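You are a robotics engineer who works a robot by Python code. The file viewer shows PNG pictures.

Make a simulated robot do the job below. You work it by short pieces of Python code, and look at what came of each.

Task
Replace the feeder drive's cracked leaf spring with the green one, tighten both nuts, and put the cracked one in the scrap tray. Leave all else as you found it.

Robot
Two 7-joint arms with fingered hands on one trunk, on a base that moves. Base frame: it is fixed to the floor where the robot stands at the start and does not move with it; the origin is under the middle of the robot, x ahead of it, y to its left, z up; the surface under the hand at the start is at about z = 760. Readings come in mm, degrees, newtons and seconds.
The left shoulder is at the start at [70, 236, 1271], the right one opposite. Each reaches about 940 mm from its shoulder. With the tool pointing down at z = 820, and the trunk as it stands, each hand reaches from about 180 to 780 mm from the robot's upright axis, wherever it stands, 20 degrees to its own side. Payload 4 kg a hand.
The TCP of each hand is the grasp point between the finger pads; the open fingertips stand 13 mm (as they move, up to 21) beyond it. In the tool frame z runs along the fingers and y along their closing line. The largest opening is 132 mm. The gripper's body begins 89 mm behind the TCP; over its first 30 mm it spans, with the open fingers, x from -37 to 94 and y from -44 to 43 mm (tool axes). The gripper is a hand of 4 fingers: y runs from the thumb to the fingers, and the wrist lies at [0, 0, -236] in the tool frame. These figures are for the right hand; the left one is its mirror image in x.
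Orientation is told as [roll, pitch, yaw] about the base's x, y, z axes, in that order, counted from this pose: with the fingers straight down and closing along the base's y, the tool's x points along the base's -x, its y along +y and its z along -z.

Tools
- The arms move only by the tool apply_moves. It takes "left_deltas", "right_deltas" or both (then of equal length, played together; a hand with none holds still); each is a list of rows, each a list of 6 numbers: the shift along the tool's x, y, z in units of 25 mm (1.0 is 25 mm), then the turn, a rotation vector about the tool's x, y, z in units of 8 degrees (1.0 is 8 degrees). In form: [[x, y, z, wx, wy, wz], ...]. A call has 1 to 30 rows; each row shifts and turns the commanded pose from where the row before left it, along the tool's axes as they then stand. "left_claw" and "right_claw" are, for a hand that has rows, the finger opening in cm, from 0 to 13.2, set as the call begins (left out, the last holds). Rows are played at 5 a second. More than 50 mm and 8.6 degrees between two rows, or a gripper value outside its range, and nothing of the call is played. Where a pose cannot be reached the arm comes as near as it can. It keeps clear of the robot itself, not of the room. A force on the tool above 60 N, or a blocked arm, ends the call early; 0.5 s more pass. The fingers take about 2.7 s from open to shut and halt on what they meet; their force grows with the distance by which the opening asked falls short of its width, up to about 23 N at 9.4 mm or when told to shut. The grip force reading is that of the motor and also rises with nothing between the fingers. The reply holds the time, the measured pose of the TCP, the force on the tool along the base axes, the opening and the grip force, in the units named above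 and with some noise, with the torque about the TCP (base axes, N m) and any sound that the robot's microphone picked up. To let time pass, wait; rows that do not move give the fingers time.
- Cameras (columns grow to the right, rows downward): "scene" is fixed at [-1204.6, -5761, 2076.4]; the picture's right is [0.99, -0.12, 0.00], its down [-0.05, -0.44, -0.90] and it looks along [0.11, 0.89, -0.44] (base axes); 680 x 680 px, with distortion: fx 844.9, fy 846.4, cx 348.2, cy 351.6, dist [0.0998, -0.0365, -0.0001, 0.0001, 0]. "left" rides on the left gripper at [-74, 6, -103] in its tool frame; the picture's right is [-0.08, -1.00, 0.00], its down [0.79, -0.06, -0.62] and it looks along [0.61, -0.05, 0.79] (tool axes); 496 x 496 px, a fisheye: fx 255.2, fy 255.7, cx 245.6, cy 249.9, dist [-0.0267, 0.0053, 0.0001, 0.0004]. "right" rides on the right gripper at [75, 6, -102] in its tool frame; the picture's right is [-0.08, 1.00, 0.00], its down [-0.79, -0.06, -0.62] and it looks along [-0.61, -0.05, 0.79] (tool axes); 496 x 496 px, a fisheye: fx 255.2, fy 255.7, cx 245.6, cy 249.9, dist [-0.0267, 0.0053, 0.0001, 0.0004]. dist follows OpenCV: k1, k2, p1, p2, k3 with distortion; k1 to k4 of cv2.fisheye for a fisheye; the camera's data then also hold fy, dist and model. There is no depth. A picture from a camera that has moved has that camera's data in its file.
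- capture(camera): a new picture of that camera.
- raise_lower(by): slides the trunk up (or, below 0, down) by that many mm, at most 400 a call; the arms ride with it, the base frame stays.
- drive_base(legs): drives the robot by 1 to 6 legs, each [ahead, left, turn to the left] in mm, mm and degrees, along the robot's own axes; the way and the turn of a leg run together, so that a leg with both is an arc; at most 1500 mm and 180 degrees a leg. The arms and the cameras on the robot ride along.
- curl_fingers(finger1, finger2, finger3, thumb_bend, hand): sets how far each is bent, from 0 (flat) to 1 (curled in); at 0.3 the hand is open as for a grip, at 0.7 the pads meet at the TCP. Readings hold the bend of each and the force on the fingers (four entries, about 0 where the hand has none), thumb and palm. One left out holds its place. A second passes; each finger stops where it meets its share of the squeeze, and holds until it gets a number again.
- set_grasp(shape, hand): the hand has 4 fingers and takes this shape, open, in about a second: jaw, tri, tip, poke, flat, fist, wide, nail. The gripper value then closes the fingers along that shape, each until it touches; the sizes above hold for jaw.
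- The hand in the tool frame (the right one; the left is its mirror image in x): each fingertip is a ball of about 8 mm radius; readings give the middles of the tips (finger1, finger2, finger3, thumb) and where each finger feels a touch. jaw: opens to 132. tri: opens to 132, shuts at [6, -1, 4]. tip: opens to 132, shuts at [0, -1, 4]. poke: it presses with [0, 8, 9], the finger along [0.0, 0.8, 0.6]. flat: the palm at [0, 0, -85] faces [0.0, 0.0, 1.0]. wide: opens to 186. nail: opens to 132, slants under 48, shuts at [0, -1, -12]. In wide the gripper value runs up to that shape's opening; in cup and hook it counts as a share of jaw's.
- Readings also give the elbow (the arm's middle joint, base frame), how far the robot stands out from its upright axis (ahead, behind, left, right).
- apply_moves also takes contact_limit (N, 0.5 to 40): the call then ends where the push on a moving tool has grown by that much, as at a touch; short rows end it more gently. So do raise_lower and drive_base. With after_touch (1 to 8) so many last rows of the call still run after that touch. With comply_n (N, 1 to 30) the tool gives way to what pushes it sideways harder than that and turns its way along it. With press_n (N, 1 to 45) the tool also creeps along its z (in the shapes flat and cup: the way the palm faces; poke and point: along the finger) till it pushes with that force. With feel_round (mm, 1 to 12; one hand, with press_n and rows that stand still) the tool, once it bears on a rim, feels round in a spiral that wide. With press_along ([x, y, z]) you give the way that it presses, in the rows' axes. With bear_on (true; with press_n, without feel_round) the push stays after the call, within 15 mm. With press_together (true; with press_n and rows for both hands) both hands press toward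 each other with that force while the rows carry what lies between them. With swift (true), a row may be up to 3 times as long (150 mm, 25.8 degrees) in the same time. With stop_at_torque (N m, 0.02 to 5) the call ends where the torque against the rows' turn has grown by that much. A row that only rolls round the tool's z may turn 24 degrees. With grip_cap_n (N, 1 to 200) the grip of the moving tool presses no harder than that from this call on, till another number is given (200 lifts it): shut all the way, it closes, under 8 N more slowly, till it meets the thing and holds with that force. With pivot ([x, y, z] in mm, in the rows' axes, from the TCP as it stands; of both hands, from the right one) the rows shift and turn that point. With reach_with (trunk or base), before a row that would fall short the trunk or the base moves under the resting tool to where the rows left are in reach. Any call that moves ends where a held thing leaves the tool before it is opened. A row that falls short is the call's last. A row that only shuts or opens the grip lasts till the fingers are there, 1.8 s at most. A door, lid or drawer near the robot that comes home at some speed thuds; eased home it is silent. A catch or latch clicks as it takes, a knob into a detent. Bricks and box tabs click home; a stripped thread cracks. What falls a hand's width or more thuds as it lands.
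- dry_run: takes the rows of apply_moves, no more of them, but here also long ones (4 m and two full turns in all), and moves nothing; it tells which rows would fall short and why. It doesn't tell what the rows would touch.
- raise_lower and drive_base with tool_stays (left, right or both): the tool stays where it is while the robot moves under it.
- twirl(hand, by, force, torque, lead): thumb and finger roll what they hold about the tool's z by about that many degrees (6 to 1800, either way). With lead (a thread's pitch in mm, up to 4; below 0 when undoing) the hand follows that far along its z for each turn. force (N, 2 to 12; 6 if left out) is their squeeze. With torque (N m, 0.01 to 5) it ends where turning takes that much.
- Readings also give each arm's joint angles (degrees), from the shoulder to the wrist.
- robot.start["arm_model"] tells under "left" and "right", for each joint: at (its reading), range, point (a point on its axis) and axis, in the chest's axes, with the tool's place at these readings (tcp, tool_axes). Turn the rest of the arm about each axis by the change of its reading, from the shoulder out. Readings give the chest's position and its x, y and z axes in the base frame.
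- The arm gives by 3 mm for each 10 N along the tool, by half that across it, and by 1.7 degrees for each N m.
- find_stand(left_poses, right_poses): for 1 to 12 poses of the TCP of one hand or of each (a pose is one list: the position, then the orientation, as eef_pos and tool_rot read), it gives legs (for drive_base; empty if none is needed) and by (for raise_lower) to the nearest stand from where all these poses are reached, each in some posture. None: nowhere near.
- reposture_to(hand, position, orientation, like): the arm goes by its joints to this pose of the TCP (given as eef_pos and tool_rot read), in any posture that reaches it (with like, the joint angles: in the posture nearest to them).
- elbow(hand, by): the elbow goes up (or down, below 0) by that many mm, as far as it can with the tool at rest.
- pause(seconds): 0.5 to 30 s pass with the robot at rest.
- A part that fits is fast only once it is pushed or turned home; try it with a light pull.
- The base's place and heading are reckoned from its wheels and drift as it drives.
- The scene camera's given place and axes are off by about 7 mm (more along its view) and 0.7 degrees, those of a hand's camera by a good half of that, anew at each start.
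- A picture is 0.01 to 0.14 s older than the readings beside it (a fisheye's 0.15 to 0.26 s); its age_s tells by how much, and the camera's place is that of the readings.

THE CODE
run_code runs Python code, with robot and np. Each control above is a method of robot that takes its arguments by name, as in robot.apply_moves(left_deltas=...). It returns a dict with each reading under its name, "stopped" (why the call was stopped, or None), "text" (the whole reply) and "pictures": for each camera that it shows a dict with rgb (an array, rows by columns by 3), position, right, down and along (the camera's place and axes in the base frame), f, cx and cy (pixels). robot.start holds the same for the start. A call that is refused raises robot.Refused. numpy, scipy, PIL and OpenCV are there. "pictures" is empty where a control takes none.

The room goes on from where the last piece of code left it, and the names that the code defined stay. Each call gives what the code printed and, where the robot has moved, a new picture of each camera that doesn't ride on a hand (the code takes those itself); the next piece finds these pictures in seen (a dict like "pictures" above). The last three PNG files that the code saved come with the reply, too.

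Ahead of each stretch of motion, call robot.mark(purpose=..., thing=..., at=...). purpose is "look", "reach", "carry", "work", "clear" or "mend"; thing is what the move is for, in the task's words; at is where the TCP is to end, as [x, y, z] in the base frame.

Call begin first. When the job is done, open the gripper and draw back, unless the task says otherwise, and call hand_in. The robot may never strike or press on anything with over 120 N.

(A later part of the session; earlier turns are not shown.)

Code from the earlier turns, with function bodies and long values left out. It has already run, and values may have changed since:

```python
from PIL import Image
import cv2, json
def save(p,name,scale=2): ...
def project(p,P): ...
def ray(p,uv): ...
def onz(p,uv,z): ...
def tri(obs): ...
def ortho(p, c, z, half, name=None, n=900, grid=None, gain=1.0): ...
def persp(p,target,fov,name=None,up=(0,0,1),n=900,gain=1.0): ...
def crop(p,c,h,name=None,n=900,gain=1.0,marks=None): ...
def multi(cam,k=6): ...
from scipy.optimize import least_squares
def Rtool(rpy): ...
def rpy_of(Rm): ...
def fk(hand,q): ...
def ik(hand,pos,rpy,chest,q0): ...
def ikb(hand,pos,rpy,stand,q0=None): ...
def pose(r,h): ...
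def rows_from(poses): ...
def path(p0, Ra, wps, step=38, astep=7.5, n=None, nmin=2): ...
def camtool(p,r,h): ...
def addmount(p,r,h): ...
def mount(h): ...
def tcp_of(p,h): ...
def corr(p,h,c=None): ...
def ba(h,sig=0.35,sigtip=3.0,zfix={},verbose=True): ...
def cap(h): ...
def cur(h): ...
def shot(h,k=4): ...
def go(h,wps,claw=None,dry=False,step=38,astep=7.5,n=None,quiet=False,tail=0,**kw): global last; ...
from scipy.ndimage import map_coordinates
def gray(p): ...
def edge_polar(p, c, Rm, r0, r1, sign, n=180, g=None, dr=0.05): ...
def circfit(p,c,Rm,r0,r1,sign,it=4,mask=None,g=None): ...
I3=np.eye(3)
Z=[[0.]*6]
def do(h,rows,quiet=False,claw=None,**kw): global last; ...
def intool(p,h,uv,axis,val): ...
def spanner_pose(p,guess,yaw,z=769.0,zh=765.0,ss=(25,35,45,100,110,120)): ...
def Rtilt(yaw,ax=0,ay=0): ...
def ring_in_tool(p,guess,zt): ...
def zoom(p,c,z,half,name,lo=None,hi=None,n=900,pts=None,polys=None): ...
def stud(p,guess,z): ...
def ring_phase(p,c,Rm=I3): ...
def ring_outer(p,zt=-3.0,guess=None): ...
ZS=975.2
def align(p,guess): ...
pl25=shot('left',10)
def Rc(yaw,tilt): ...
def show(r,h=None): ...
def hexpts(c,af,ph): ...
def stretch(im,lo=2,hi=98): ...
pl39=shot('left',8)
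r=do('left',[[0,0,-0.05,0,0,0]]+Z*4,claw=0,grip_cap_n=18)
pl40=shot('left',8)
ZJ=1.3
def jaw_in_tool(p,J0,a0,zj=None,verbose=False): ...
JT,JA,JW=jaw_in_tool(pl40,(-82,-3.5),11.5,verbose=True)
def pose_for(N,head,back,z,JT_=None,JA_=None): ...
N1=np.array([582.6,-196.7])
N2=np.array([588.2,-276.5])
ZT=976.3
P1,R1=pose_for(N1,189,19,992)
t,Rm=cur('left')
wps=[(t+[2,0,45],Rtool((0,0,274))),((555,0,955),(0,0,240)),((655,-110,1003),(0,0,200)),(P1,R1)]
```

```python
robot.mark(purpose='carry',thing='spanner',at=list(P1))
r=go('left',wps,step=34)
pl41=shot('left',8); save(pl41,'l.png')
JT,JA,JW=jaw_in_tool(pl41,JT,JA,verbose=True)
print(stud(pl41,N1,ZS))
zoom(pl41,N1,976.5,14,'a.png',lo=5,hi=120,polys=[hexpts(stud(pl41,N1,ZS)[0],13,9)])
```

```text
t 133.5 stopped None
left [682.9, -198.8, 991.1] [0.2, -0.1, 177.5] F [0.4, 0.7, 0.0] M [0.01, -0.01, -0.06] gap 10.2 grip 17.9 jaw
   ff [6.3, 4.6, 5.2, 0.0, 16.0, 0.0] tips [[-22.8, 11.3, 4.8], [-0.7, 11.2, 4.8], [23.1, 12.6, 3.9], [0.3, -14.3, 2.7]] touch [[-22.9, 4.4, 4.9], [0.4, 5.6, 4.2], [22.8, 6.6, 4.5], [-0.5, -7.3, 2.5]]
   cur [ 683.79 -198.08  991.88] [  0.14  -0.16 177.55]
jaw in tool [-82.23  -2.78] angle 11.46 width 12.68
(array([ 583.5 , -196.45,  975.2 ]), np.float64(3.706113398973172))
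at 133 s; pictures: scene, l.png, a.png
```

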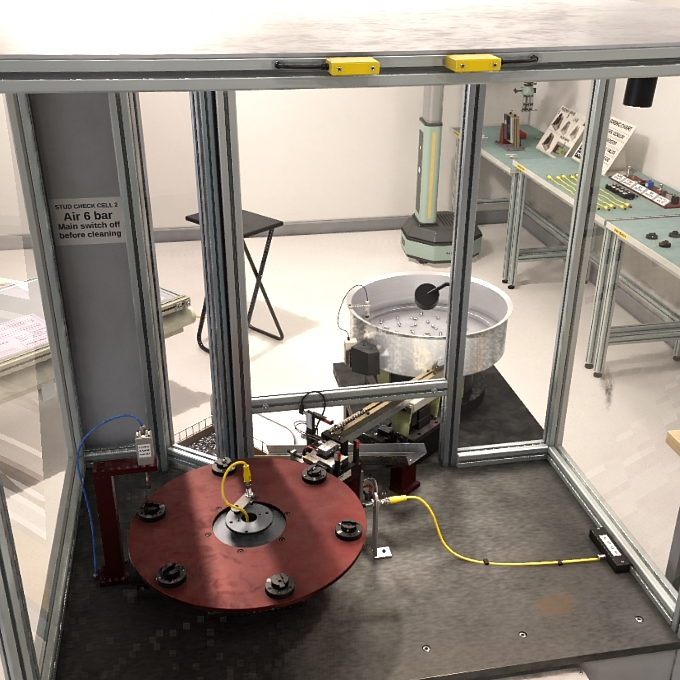

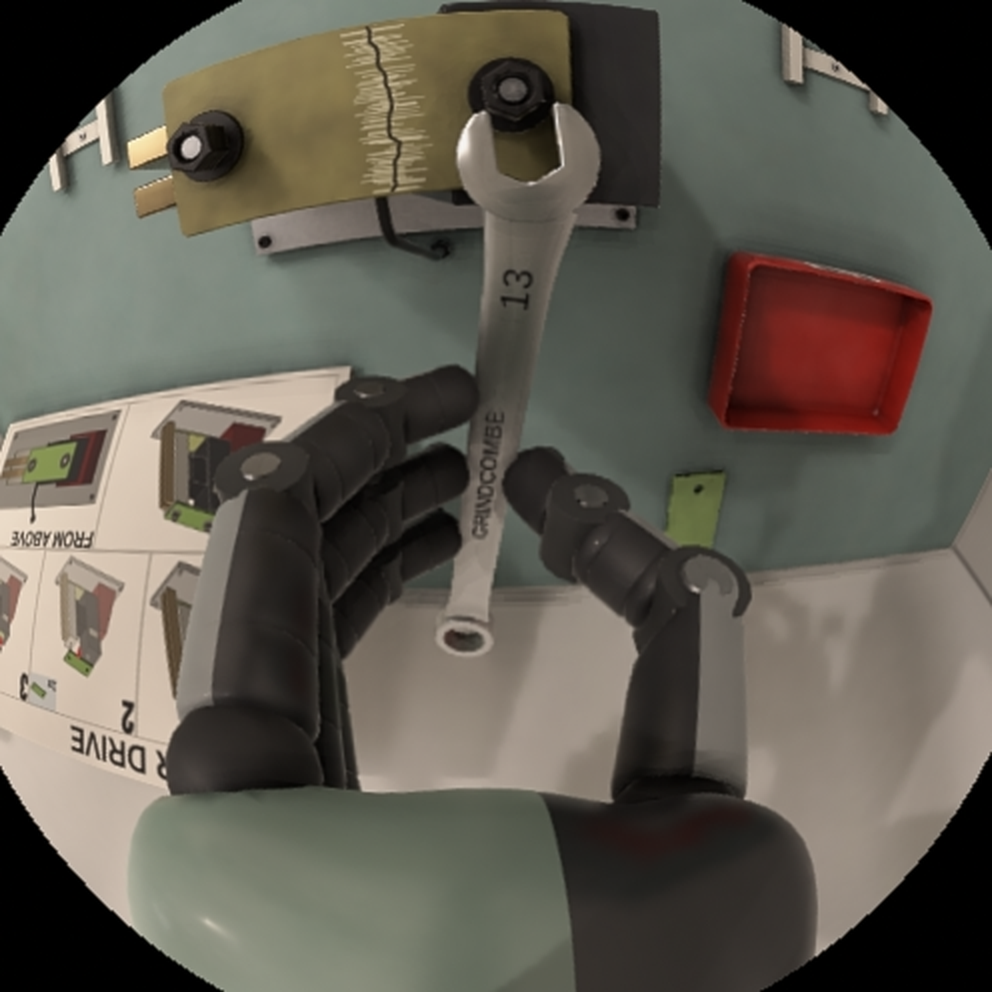

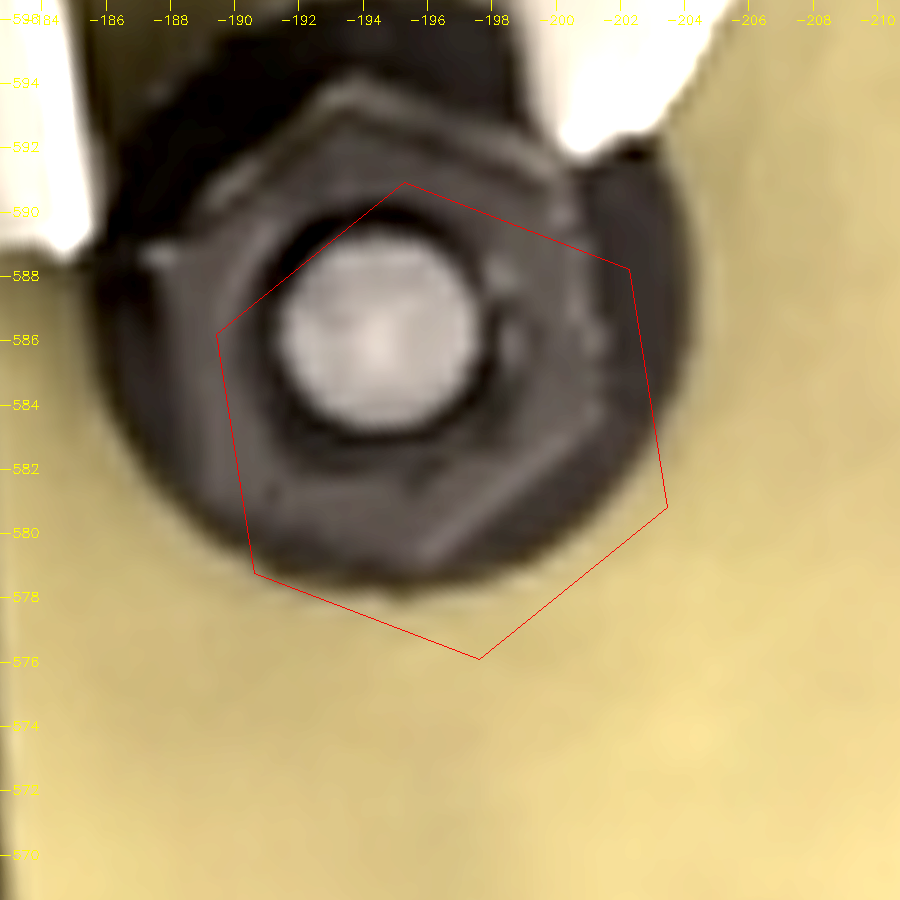

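```python
from scipy import ndimage as ndi
def find_stud(p,guess,z=None,half=9):
    z=ZS if z is None else z
    n=int(half*2*10); im=ortho(p,guess,z,half,None,n=n).astype(float).mean(2)
    yy,xx=np.mgrid[-45:46,-45:46]/10; rr=np.hypot(xx,yy); k=(rr<2.7)/np.sum(rr<2.7)-((rr>3.4)&(rr<4.3))/np.sum((rr>3.4)&(rr<4.3))
    sc=cv2.filter2D(im,-1,k,borderType=cv2.BORDER_REPLICATE); sc[:25]=sc[-25:]=-999; sc[:,:25]=sc[:,-25:]=-999
    i,j=np.unravel_index(sc.argmax(),sc.shape); g=(guess[0]+half-(i+.5)/10,guess[1]+half-(j+.5)/10)
    c,rad,_=circfit(p,(g[0],g[1],z),I3,2.4,3.8,-1); return c,rad
def hexphase(p,c,z=976.5,mask=None):
    half=10; n=300; im=ortho(p,c,z,half,None,n=n).astype(float).mean(2); im=np.sqrt(np.minimum(im,110))
    gx=-ndi.gaussian_filter(im,2,order=(1,0)); gy=-ndi.gaussian_filter(im,2,order=(0,1))
    t=half-(np.arange(n)+.5)/n*2*half; X,Y=np.meshgrid(t,t,indexing='ij'); best=[]
    for ph in np.arange(0,60,0.5):
        s=0
        for k in range(6):
            a=np.radians(ph+30+60*k); nn=np.array([np.cos(a),np.sin(a)]); tt=np.array([-nn[1],nn[0]]); bs=0
            for dd in np.arange(6.0,7.05,0.15):
                q=dd*nn[None]+np.linspace(-3.1,3.1,21)[:,None]*tt[None]; ii=(half-q[:,0])/(2*half)*n-.5; jj=(half-q[:,1])/(2*half)*n-.5
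                v=map_coordinates(gx,[ii,jj],order=1)*nn[0]+map_coordinates(gy,[ii,jj],order=1)*nn[1]; bs=max(bs,abs(v.mean())-0.5*v.std())
            s+=np.sqrt(max(bs,0))
        best.append(s)
    best=ndi.gaussian_filter1d(np.array(best),2,mode='wrap'); return 0.5*best.argmax()
def rel(p,guess,zs=None,ph=True,pic='a.png'):
    global JT,JA
    JT,JA,w=jaw_in_tool(p,JT,JA); t,Rm=tcp_of(p,'left'); Jw=t+Rm@JT
    fw=Rm@np.array([-np.cos(np.radians(JA)),np.sin(np.radians(JA)),0]); head=np.degrees(np.arctan2(fw[1],fw[0]))%360
    f=np.array([np.cos(np.radians(head)),np.sin(np.radians(head))]); nl=np.array([-f[1],f[0]])
    s,rs=find_stud(p,guess,zs); d=(s-Jw)[:2]; zt=(ZS if zs is None else zs)+1.3
    phase=hexphase(p,s,zt) if ph else np.nan
    print(f'jaw tool {JT[:2]} a {JA:.1f} w {w:.2f} | head {head:.1f} jaw z {Jw[2]:.1f} | stud {s[:2]} r {rs:.2f} | ahead {d@f:.2f} left {d@nl:.2f} | hex {phase} off {(phase-head+30)%60-30:.1f}')
    if pic: zoom(p,s,zt,16,pic,lo=5,hi=140,polys=[hexpts(s,13,phase)] if ph else None,pts=[s])
    return s,head,d@f,d@nl,phase
print(hexphase(pl25,(582.2,-196.8)))
s,head,ah,lf,phs=rel(pl41,N1,pic='b.png')
N1f=s[:2].copy()
P,Rr=pose_for(N1f,189,18,ZT)
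robot.mark(purpose='work',thing='left nut',at=list(pose_for(N1f,189,0,ZT)[0]))
r=go('left',[(P,Rr)],step=6,contact_limit=3)
pl42=shot('left',8); s,head,ah,lf,phs=rel(pl42,N1f); save(pl42,'l.png')
```

```text
9.5
jaw tool [-82.23  -2.78] a 11.5 w 12.68 | head 189.0 jaw z 990.8 | stud [ 586.04 -194.48] r 2.99 | ahead 15.91 left 0.18 | hex 10.5 off 1.5
t 135.4 stopped None
left [685.1, -200.2, 976.9] [0.2, 0.0, 177.6] F [0.7, 0.7, -0.5] M [-0.02, 0.01, 0.05] gap 9.9 grip 17.9 jaw
   ff [7.6, 4.4, 4.9, 0.1, 16.4, 0.1] tips [[-22.4, 10.6, 4.9], [-0.7, 11.2, 4.8], [23.1, 12.6, 3.9], [0.3, -14.3, 2.7]] touch [[-23.1, 4.8, 5.0], [-0.4, 5.8, 3.8], [23.4, 6.7, 4.1], [-0.5, -7.1, 3.4]]
   cur [ 684.41 -198.72  977.03] [  0.34  -0.01 177.74]
jaw tool [-82.36  -3.23] a 12.6 w 12.60 | head 190.3 jaw z 975.7 | stud [ 584.68 -194.09] r 3.00 | ahead 17.61 left -1.36 | hex 11.5 off 1.2
at 135 s; pictures: scene, b.png, a.png, l.png
```

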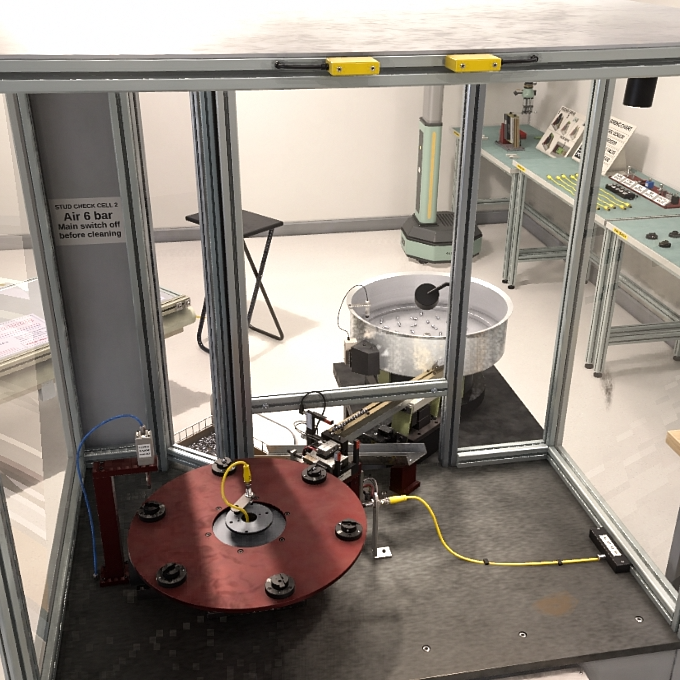

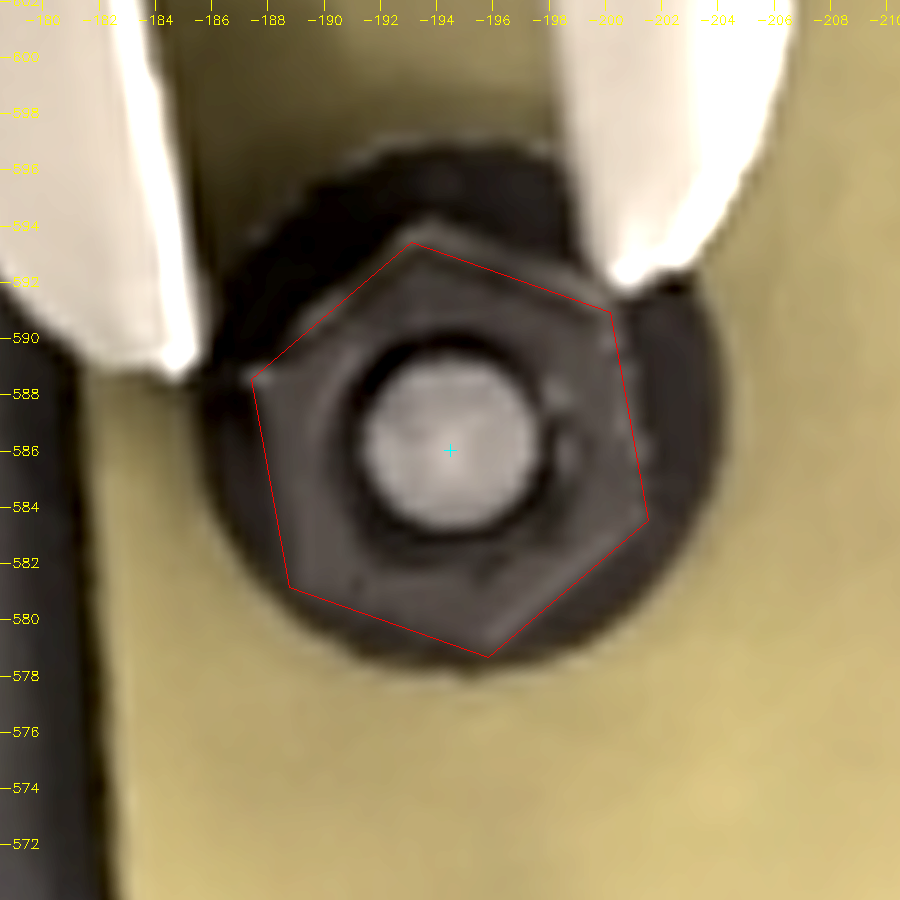

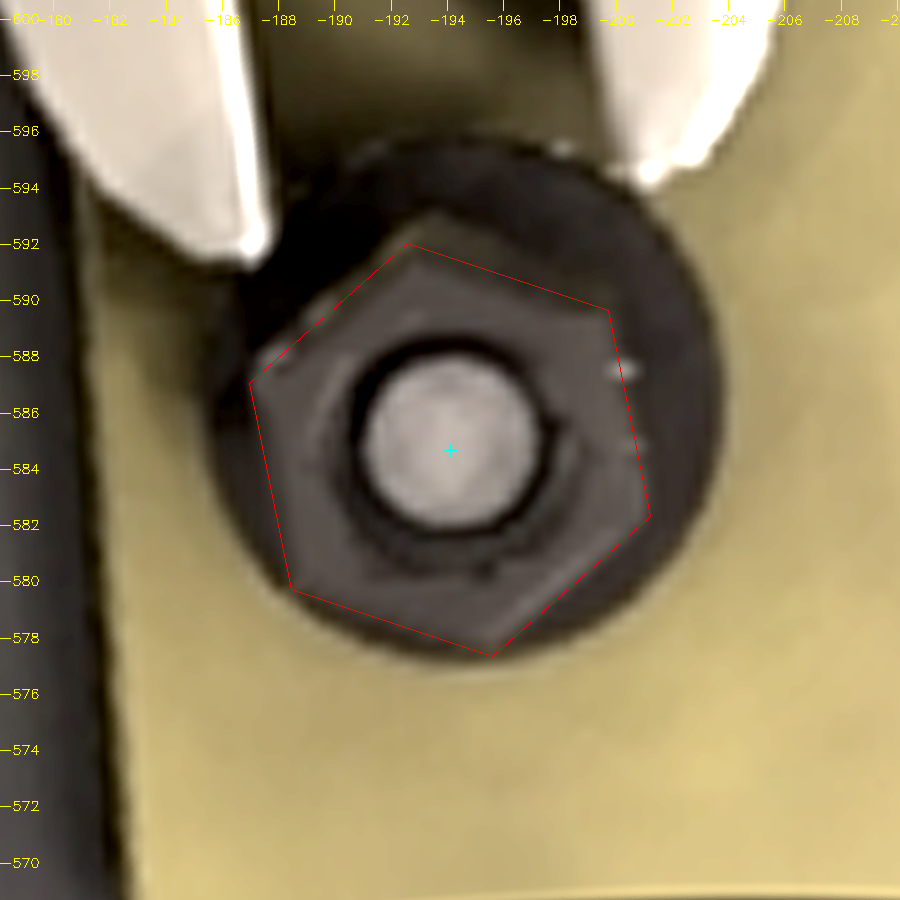

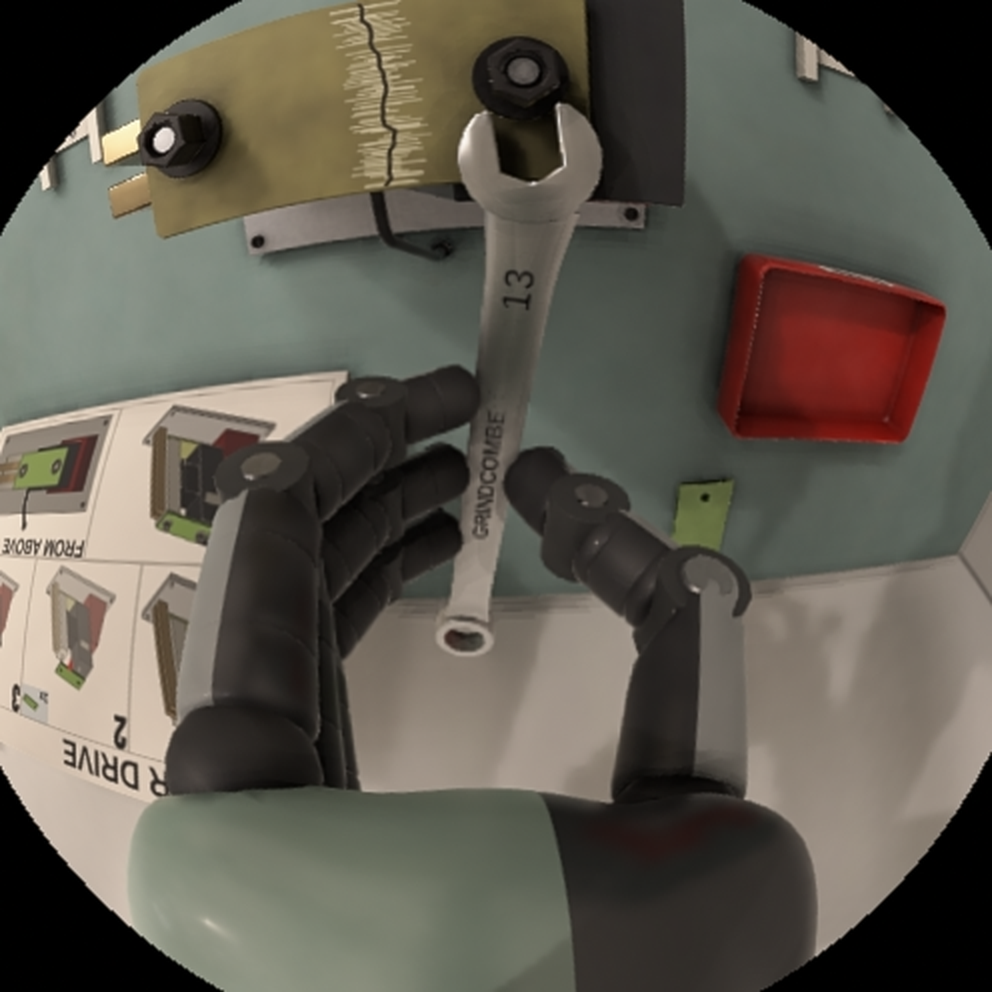

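```python
def jmove(head,steps,**kw):
    # steps: list of (ahead,left,up) increments in the jaw's frame
    t,Rm=cur('left'); f=np.array([np.cos(np.radians(head)),np.sin(np.radians(head)),0]); nl=np.array([-f[1],f[0],0])
    rows=[list(Rm.T@(a*f+l*nl+np.array([0,0,u]))/25)+[0,0,0] for a,l,u in steps]
    return do('left',rows,**kw)
r=jmove(189.7,[(1,-1.0,-0.4),(1.5,-0.5,-0.3),(2,0,0),(2.5,0,0),(2.5,0,0),(2.5,0,0),(2.5,0,0),(2,0,0),(1.3,0,0)],contact_limit=6)
pl43=shot('left',8); s,head,ah,lf,phs=rel(pl43,N1f); save(pl43,'l.png')
```

```text
t 137.0 stopped stopped in row 5 (left hand): the force on the tool changed by as much as was asked; the commanded pose now lies on the row's line, as far along as the tool got
left [683.7, -197.1, 977.6] [-0.1, 0.2, 177.6] F [2.0, -1.9, -1.1] M [0.0, -0.06, 0.13] gap 9.9 grip 18.2 jaw
   ff [8.3, 4.4, 4.3, 0.0, 16.0, 0.0] tips [[-23.5, 11.2, 4.1], [-0.7, 11.2, 4.8], [22.1, 12.5, 4.8], [0.3, -14.3, 2.7]] touch [[-22.5, 6.3, 5.0], [-0.8, 5.9, 4.5], [23.1, 5.3, 4.7], [0.0, -6.7, 3.8]]
   cur [ 683.41 -196.7   976.75] [ -0.1    0.13 177.7 ]
jaw tool [-82.08  -0.03] a 14.9 w 12.72 | head 192.6 jaw z 975.3 | stud [ 585.59 -194.14] r 2.97 | ahead 15.61 left -2.71 | hex 9.0 off -3.6
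at 137 s; pictures: scene, a.png, l.png
```

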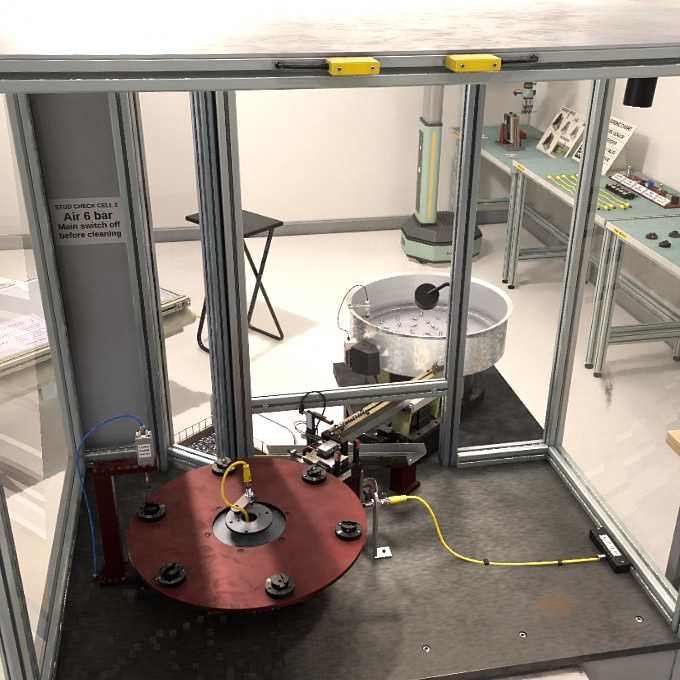

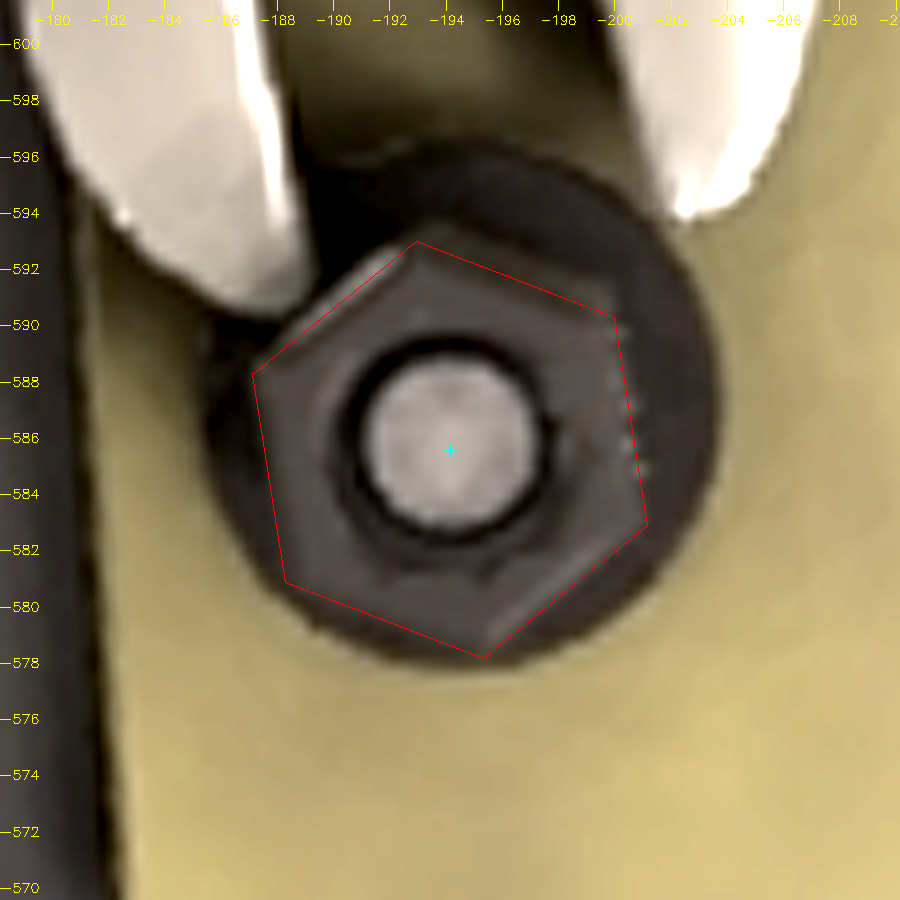

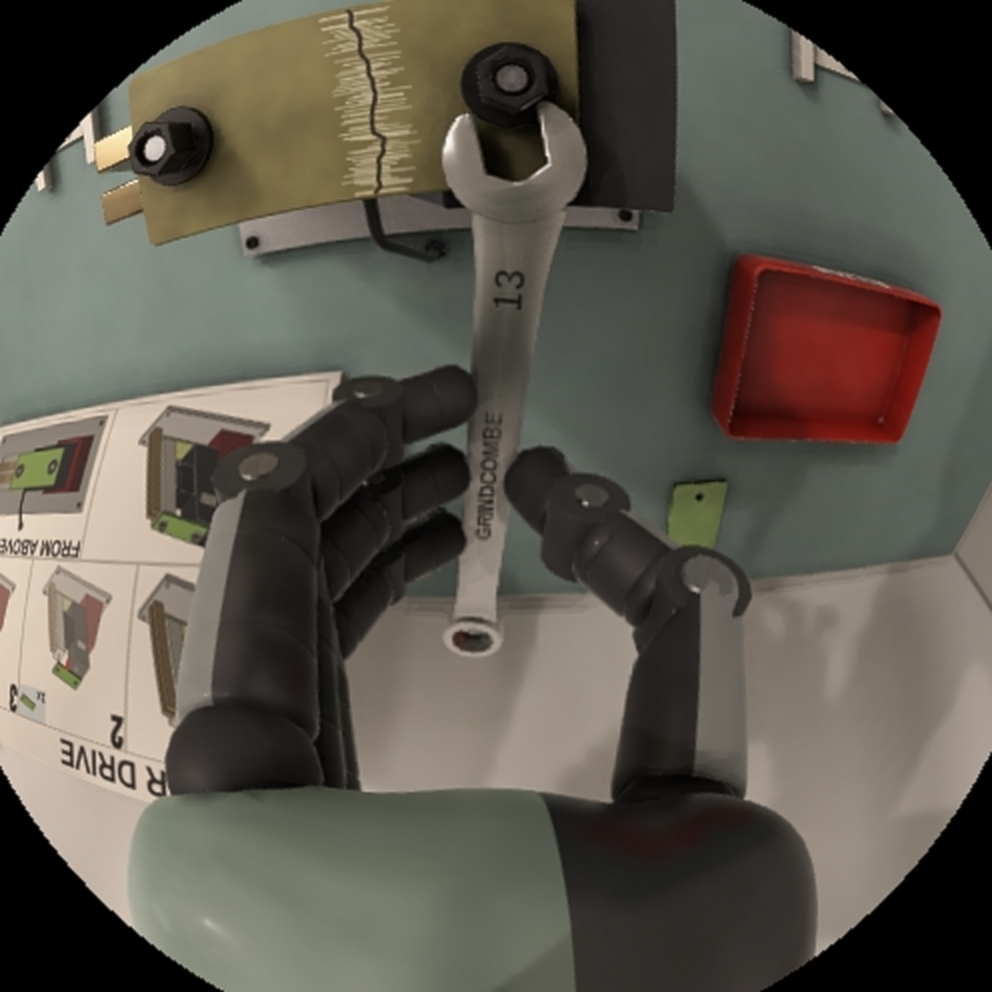

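```python
def toolortho(p,c,zt,half,n=450,h='left'):
    t,Rm=tcp_of(p,h); u=(np.arange(n)+.5)/n*2*half-half
    X=c[0]+u[:,None]+0*u[None,:]; Y=c[1]-u[None,:]+0*u[:,None]
    uv=project(p,t+np.stack([X.ravel(),Y.ravel(),np.full(n*n,zt)],-1)@Rm.T).reshape(n,n,2).astype(np.float32)
    return cv2.remap(p['rgb'],uv[...,0],uv[...,1],cv2.INTER_CUBIC)
P4=[pl39,pl40,pl42,pl43]
Image.fromarray(np.vstack([np.hstack([stretch(toolortho(p,(-80,-1),1.3,20),0.5,99.5) for p in P4[i:i+2]]) for i in (0,2)])).save('a.png')
Image.fromarray(np.vstack([np.hstack([stretch(crop(p,(235,315),22,n=450),0.5,99.5) for p in P4[i:i+2]]) for i in (0,2)])).save('b.png')
pr43=shot('right',10); persp(pr43,(640,-197,975),32,'c.png',gain=1.3)
```

```text
at 137 s; pictures: a.png, b.png, c.png
```

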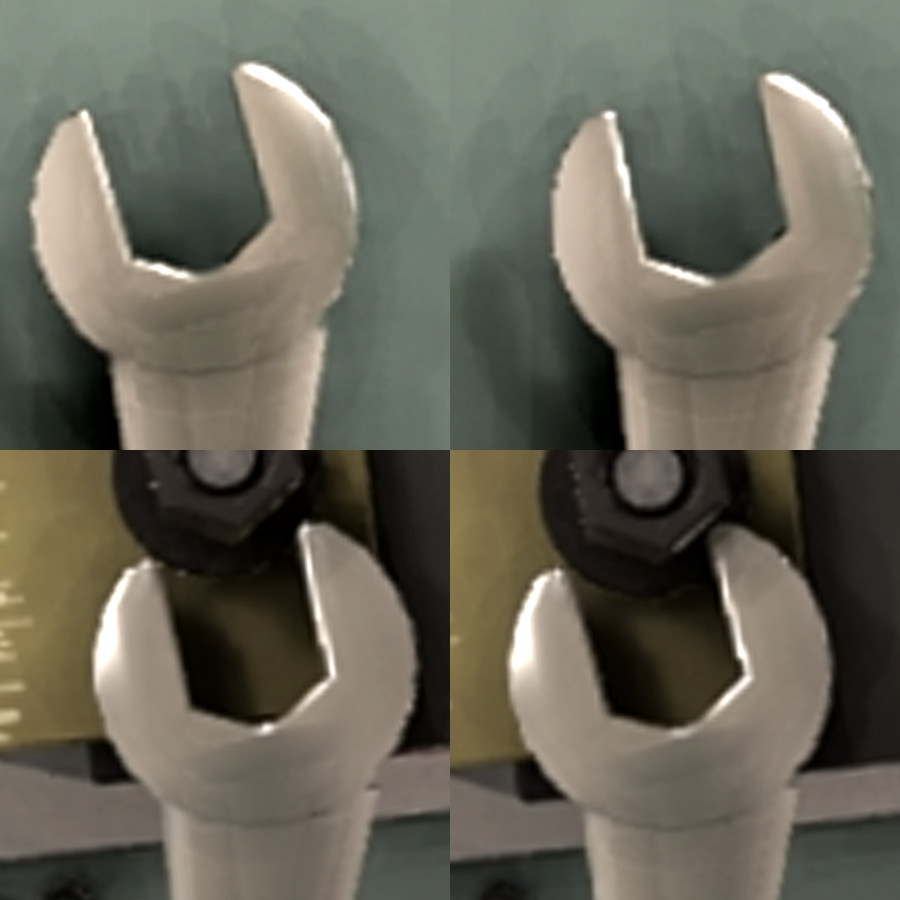

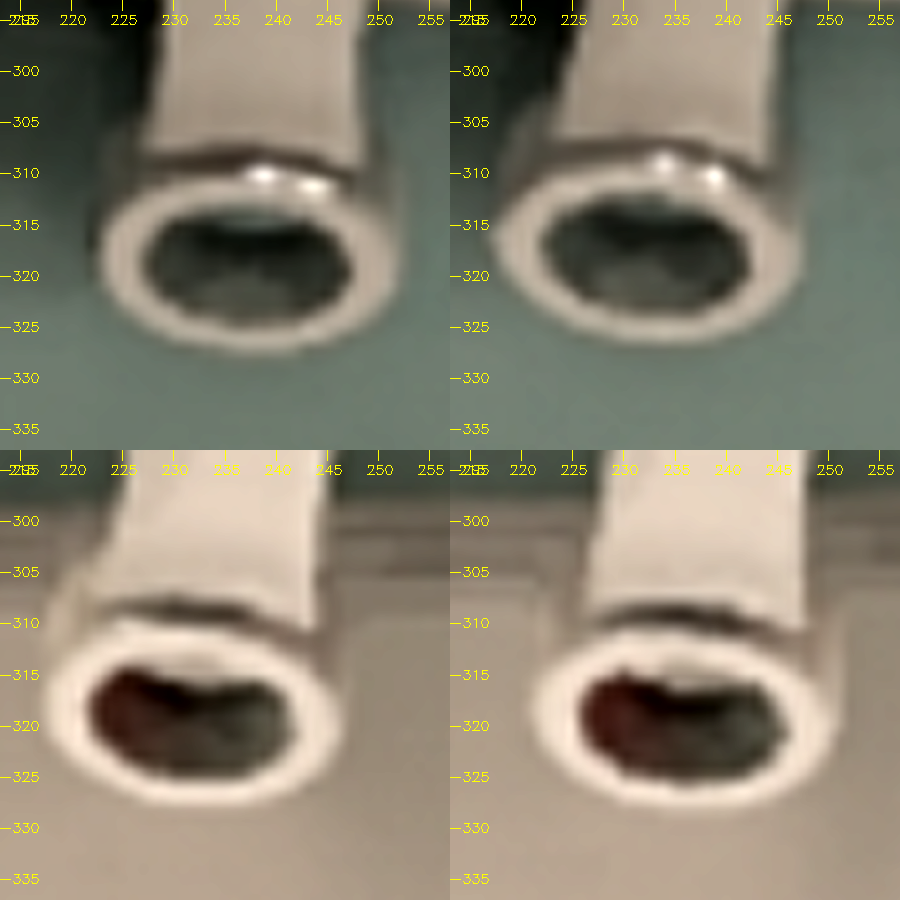

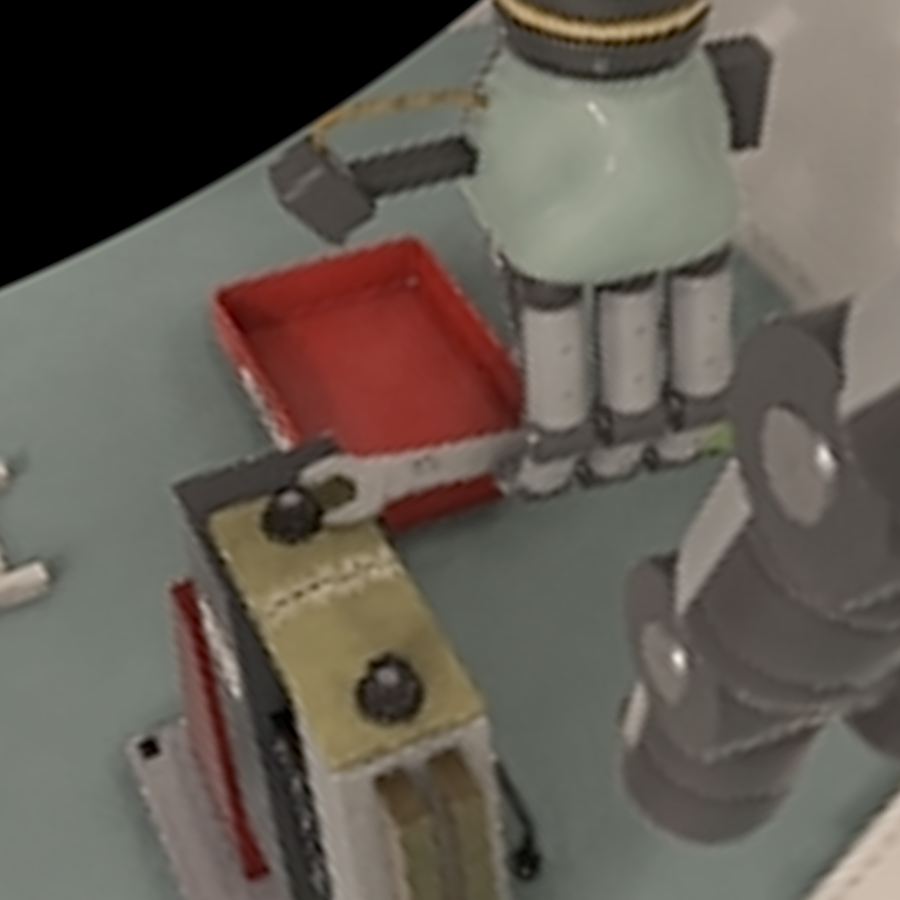

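```python
t,Rm=cur('left'); f=np.array([np.cos(np.radians(190)),np.sin(np.radians(190)),0])
d=Rm.T@(-1.2*f+np.array([0,0,2.3]))/25
r=do('left',[list(d/2)+[-0.19,0,0]]*2)
pl44=shot('left',8); s,head,ah,lf,phs=rel(pl44,N1f); save(pl44,'l.png')
```

```text
t 137.8 stopped None
left [682.5, -197.6, 978.6] [2.8, -0.2, 177.5] F [1.2, -0.1, 0.0] M [-0.02, -0.04, 0.02] gap 9.9 grip 18.2 jaw
   ff [6.6, 4.4, 5.6, 0.0, 16.6, 0.1] tips [[-22.7, 10.5, 5.1], [-0.7, 11.2, 4.8], [22.9, 11.7, 5.2], [0.3, -14.3, 2.7]] touch [[-22.6, 4.8, 4.2], [-0.6, 6.0, 3.6], [23.1, 7.2, 4.3], [1.0, -6.7, 2.7]]
   cur [ 682.79 -197.22  978.47] [  2.76  -0.05 177.59]
jaw tool [-82.31  -2.59] a 12.8 w 12.68 | head 190.4 jaw z 977.1 | stud [ 584.85 -195.51] r 2.97 | ahead 16.31 left 1.34 | hex 10.5 off 0.1
at 138 s; pictures: scene, a.png, l.png
```

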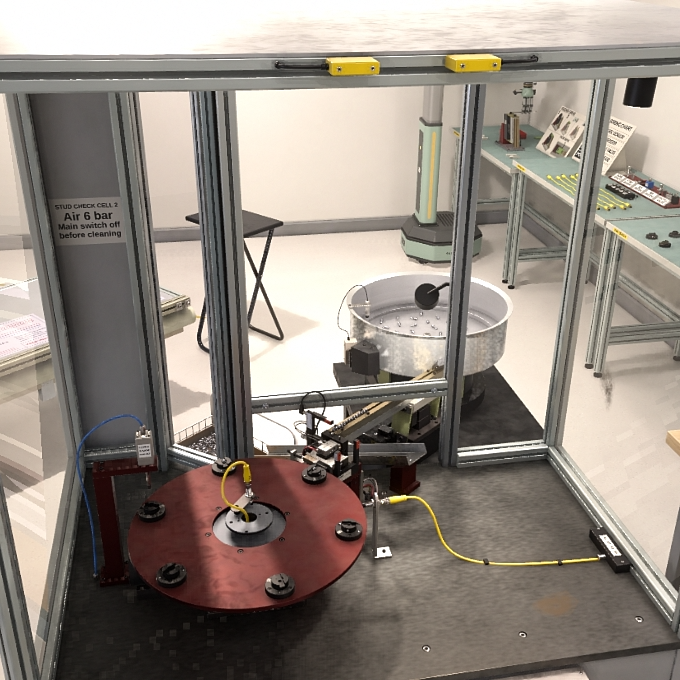

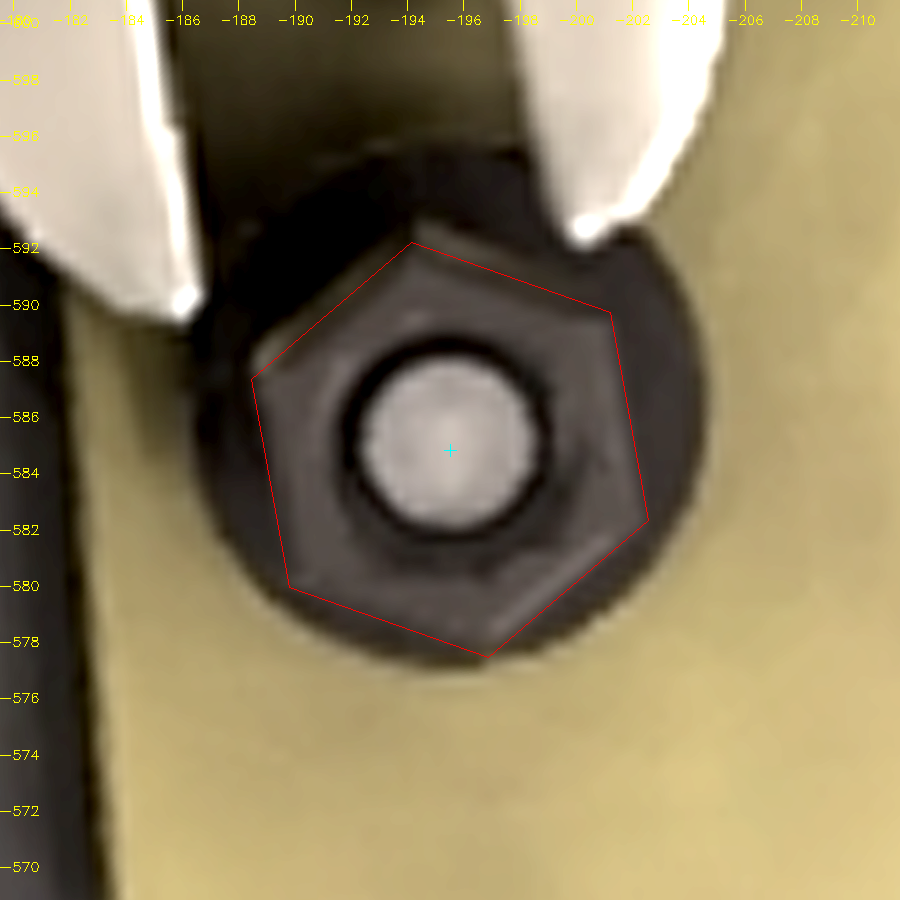

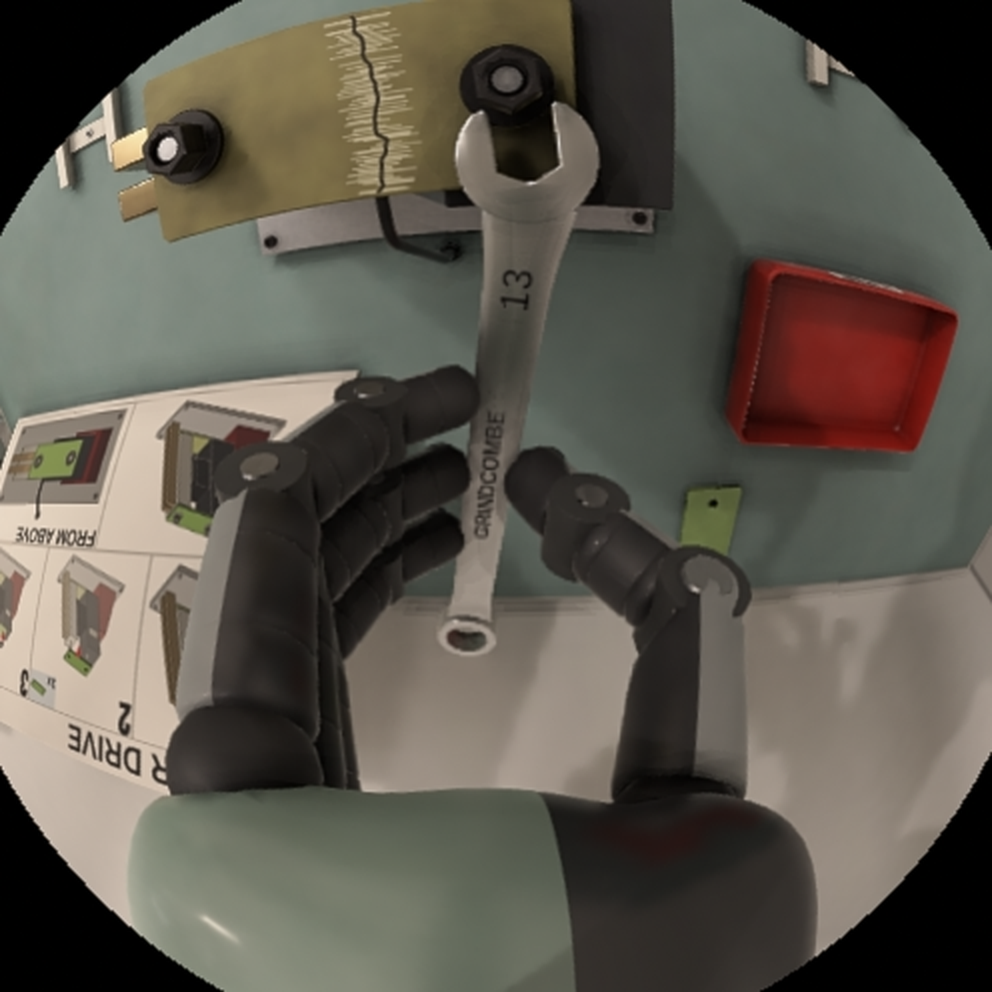

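```python
r=jmove(190.3,[(0.3,0.9,0),(0.7,0.45,0),(1.5,0,0),(2,0,0),(2.5,0,0),(2.5,0,0),(2.5,0,0),(2.5,0,0),(1.6,0,0)],contact_limit=6)
pl45=shot('left',8); s,head,ah,lf,phs=rel(pl45,N1f); save(pl45,'l.png')
```

```text
t 139.9 stopped None
left [668.6, -200.9, 981.0] [2.9, 0.0, 177.6] F [0.5, 0.2, -0.2] M [-0.02, -0.06, 0.03] gap 9.9 grip 17.5 jaw
   ff [7.1, 4.4, 5.2, 0.0, 16.4, 0.0] tips [[-22.7, 10.8, 5.5], [-0.7, 11.2, 4.8], [22.9, 11.7, 5.2], [0.3, -14.3, 2.7]] touch [[-23.0, 5.3, 4.4], [0.2, 6.1, 3.7], [23.2, 6.5, 4.1], [0.2, -7.2, 4.7]]
   cur [ 668.04 -200.19  980.75] [  2.82  -0.07 177.54]
jaw tool [-82.29  -2.62] a 12.2 w 12.84 | head 189.7 jaw z 979.4 | stud [ 583.86 -194.44] r 3.02 | ahead 2.11 left -0.05 | hex 9.5 off -0.2
at 140 s; pictures: scene, a.png, l.png
```

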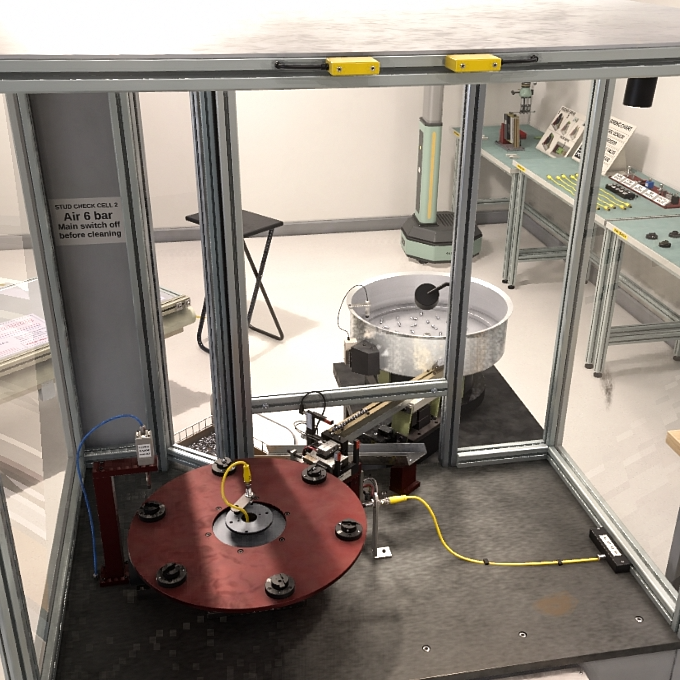

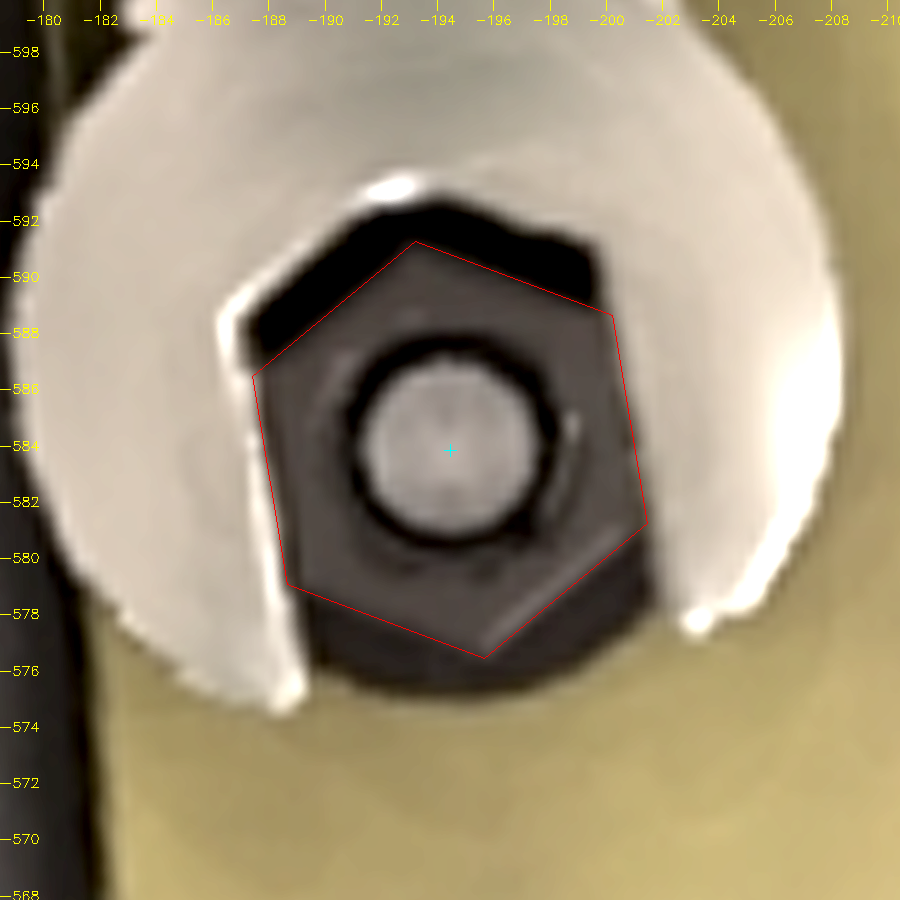

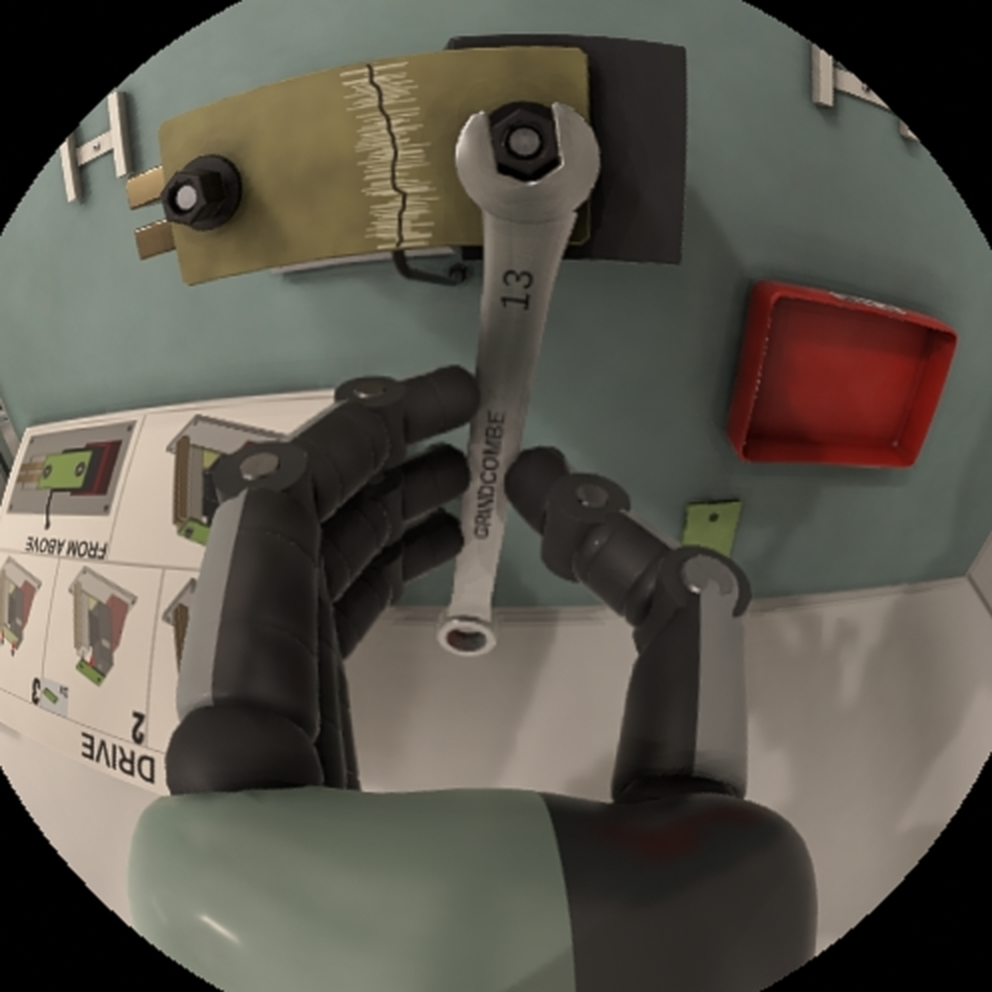

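```python
r=jmove(189.7,[(0.9,0,-0.9),(0.9,0,-0.9)],quiet=True)
pl46=shot('left',4); s,head,ah,lf,phs=rel(pl46,N1f,ph=False,pic=None); print(r['left_contact_force'],r['left_eef_pos'])
def pivot_from(p,s):
    t,Rm=tcp_of(p,'left'); return Rm.T@(np.r_[s[:2],t[2]-4]-t)
PIV=pivot_from(pl46,s); print(PIV)
def torque(r):
    Rm=Rtool(r['left_tool_rot']); rr=-(Rm@PIV); F=np.array(r['left_contact_force']); M=np.array(r['left_moment'])
    rad=rr[:2]/np.linalg.norm(rr[:2])
    return (np.cross(rr/1000,F)+M)[2], F[:2]@rad
def turn(deg,per=2.0,tail=0,push=0.0,**kw):
    t,Rm=cur('left'); n=max(1,int(round(abs(deg)/per))); a=Rm.T@np.array([0,0,1.]); w=a*deg/n/8
    fw=np.array([-1.,0,0])*push/n/25
    r=do('left',[list(fw)+list(w)]*n+Z*tail,quiet=True,pivot=[float(x) for x in PIV],**kw)
    T,Fr=torque(r); p=cap('left'); t,Rm=tcp_of(p,'left')
    try:
        J,a_,w_=jaw_in_tool(p,JT,JA_run[0]); JA_run[0]=a_
        s,rs=find_stud(p,(t+Rm@PIV)[:2]); fw=Rm@np.array([-np.cos(np.radians(a_)),np.sin(np.radians(a_)),0]); hd_=np.degrees(np.arctan2(fw[1],fw[0]))%360
        d=s-(t+Rm@J); ex=f'jaw {J[:2]} a {a_:.1f} w {w_:.1f} head {hd_:.1f} ahead {d@fw:.1f}'
    except Exception as e: ex=str(e)
    print(f"yaw {r['left_tool_rot'][2]%360:.1f} z {r['left_eef_pos'][2]} T {T:.2f} Frad {Fr:.1f} F {r['left_contact_force']} M {r['left_moment']} ff {r['left_finger forces']} gap {r['left_finger_gap']} | {ex} | {r['stopped']}",[l for l in r['text'].split('\n') if 'sound' in l.lower() or 'heard' in l.lower()])
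    return r,T
JA_run=[JA]
for k in range(2):
    r,T=turn(4)
    if r['stopped'] or abs(T)>1.5: break
pl47=shot('left',4); save(pl47,'l.png')
```

```text
jaw tool [-81.82  -2.51] a 12.0 w 13.08 | head 189.6 jaw z 976.7 | stud [ 585.41 -195.34] r 3.00 | ahead 0.89 left -0.03 | hex nan off nan
[4.0, -0.4, 0.0] [668.0, -201.0, 977.2]
[-82.69  -2.49   3.98]
yaw 181.5 z 977.6 T -0.20 Frad 5.9 F [5.9, -2.5, 0.2] M [-0.06, 0.01, 0.01] ff [7.2, 5.0, 5.6, 0.0, 15.5, 0.1] gap 9.9 | jaw [-81.49  -3.83] a 10.9 w 13.2 head 192.4 ahead 1.0 | None []
yaw 185.4 z 977.4 T -0.27 Frad 6.4 F [6.6, -3.5, 0.1] M [-0.01, 0.0, 0.06] ff [7.8, 5.0, 4.7, 0.0, 14.7, 0.1] gap 9.8 | jaw [-81.28  -4.35] a 10.8 w 13.4 head 196.3 ahead 1.1 | None []
at 142 s; pictures: scene, l.png
```

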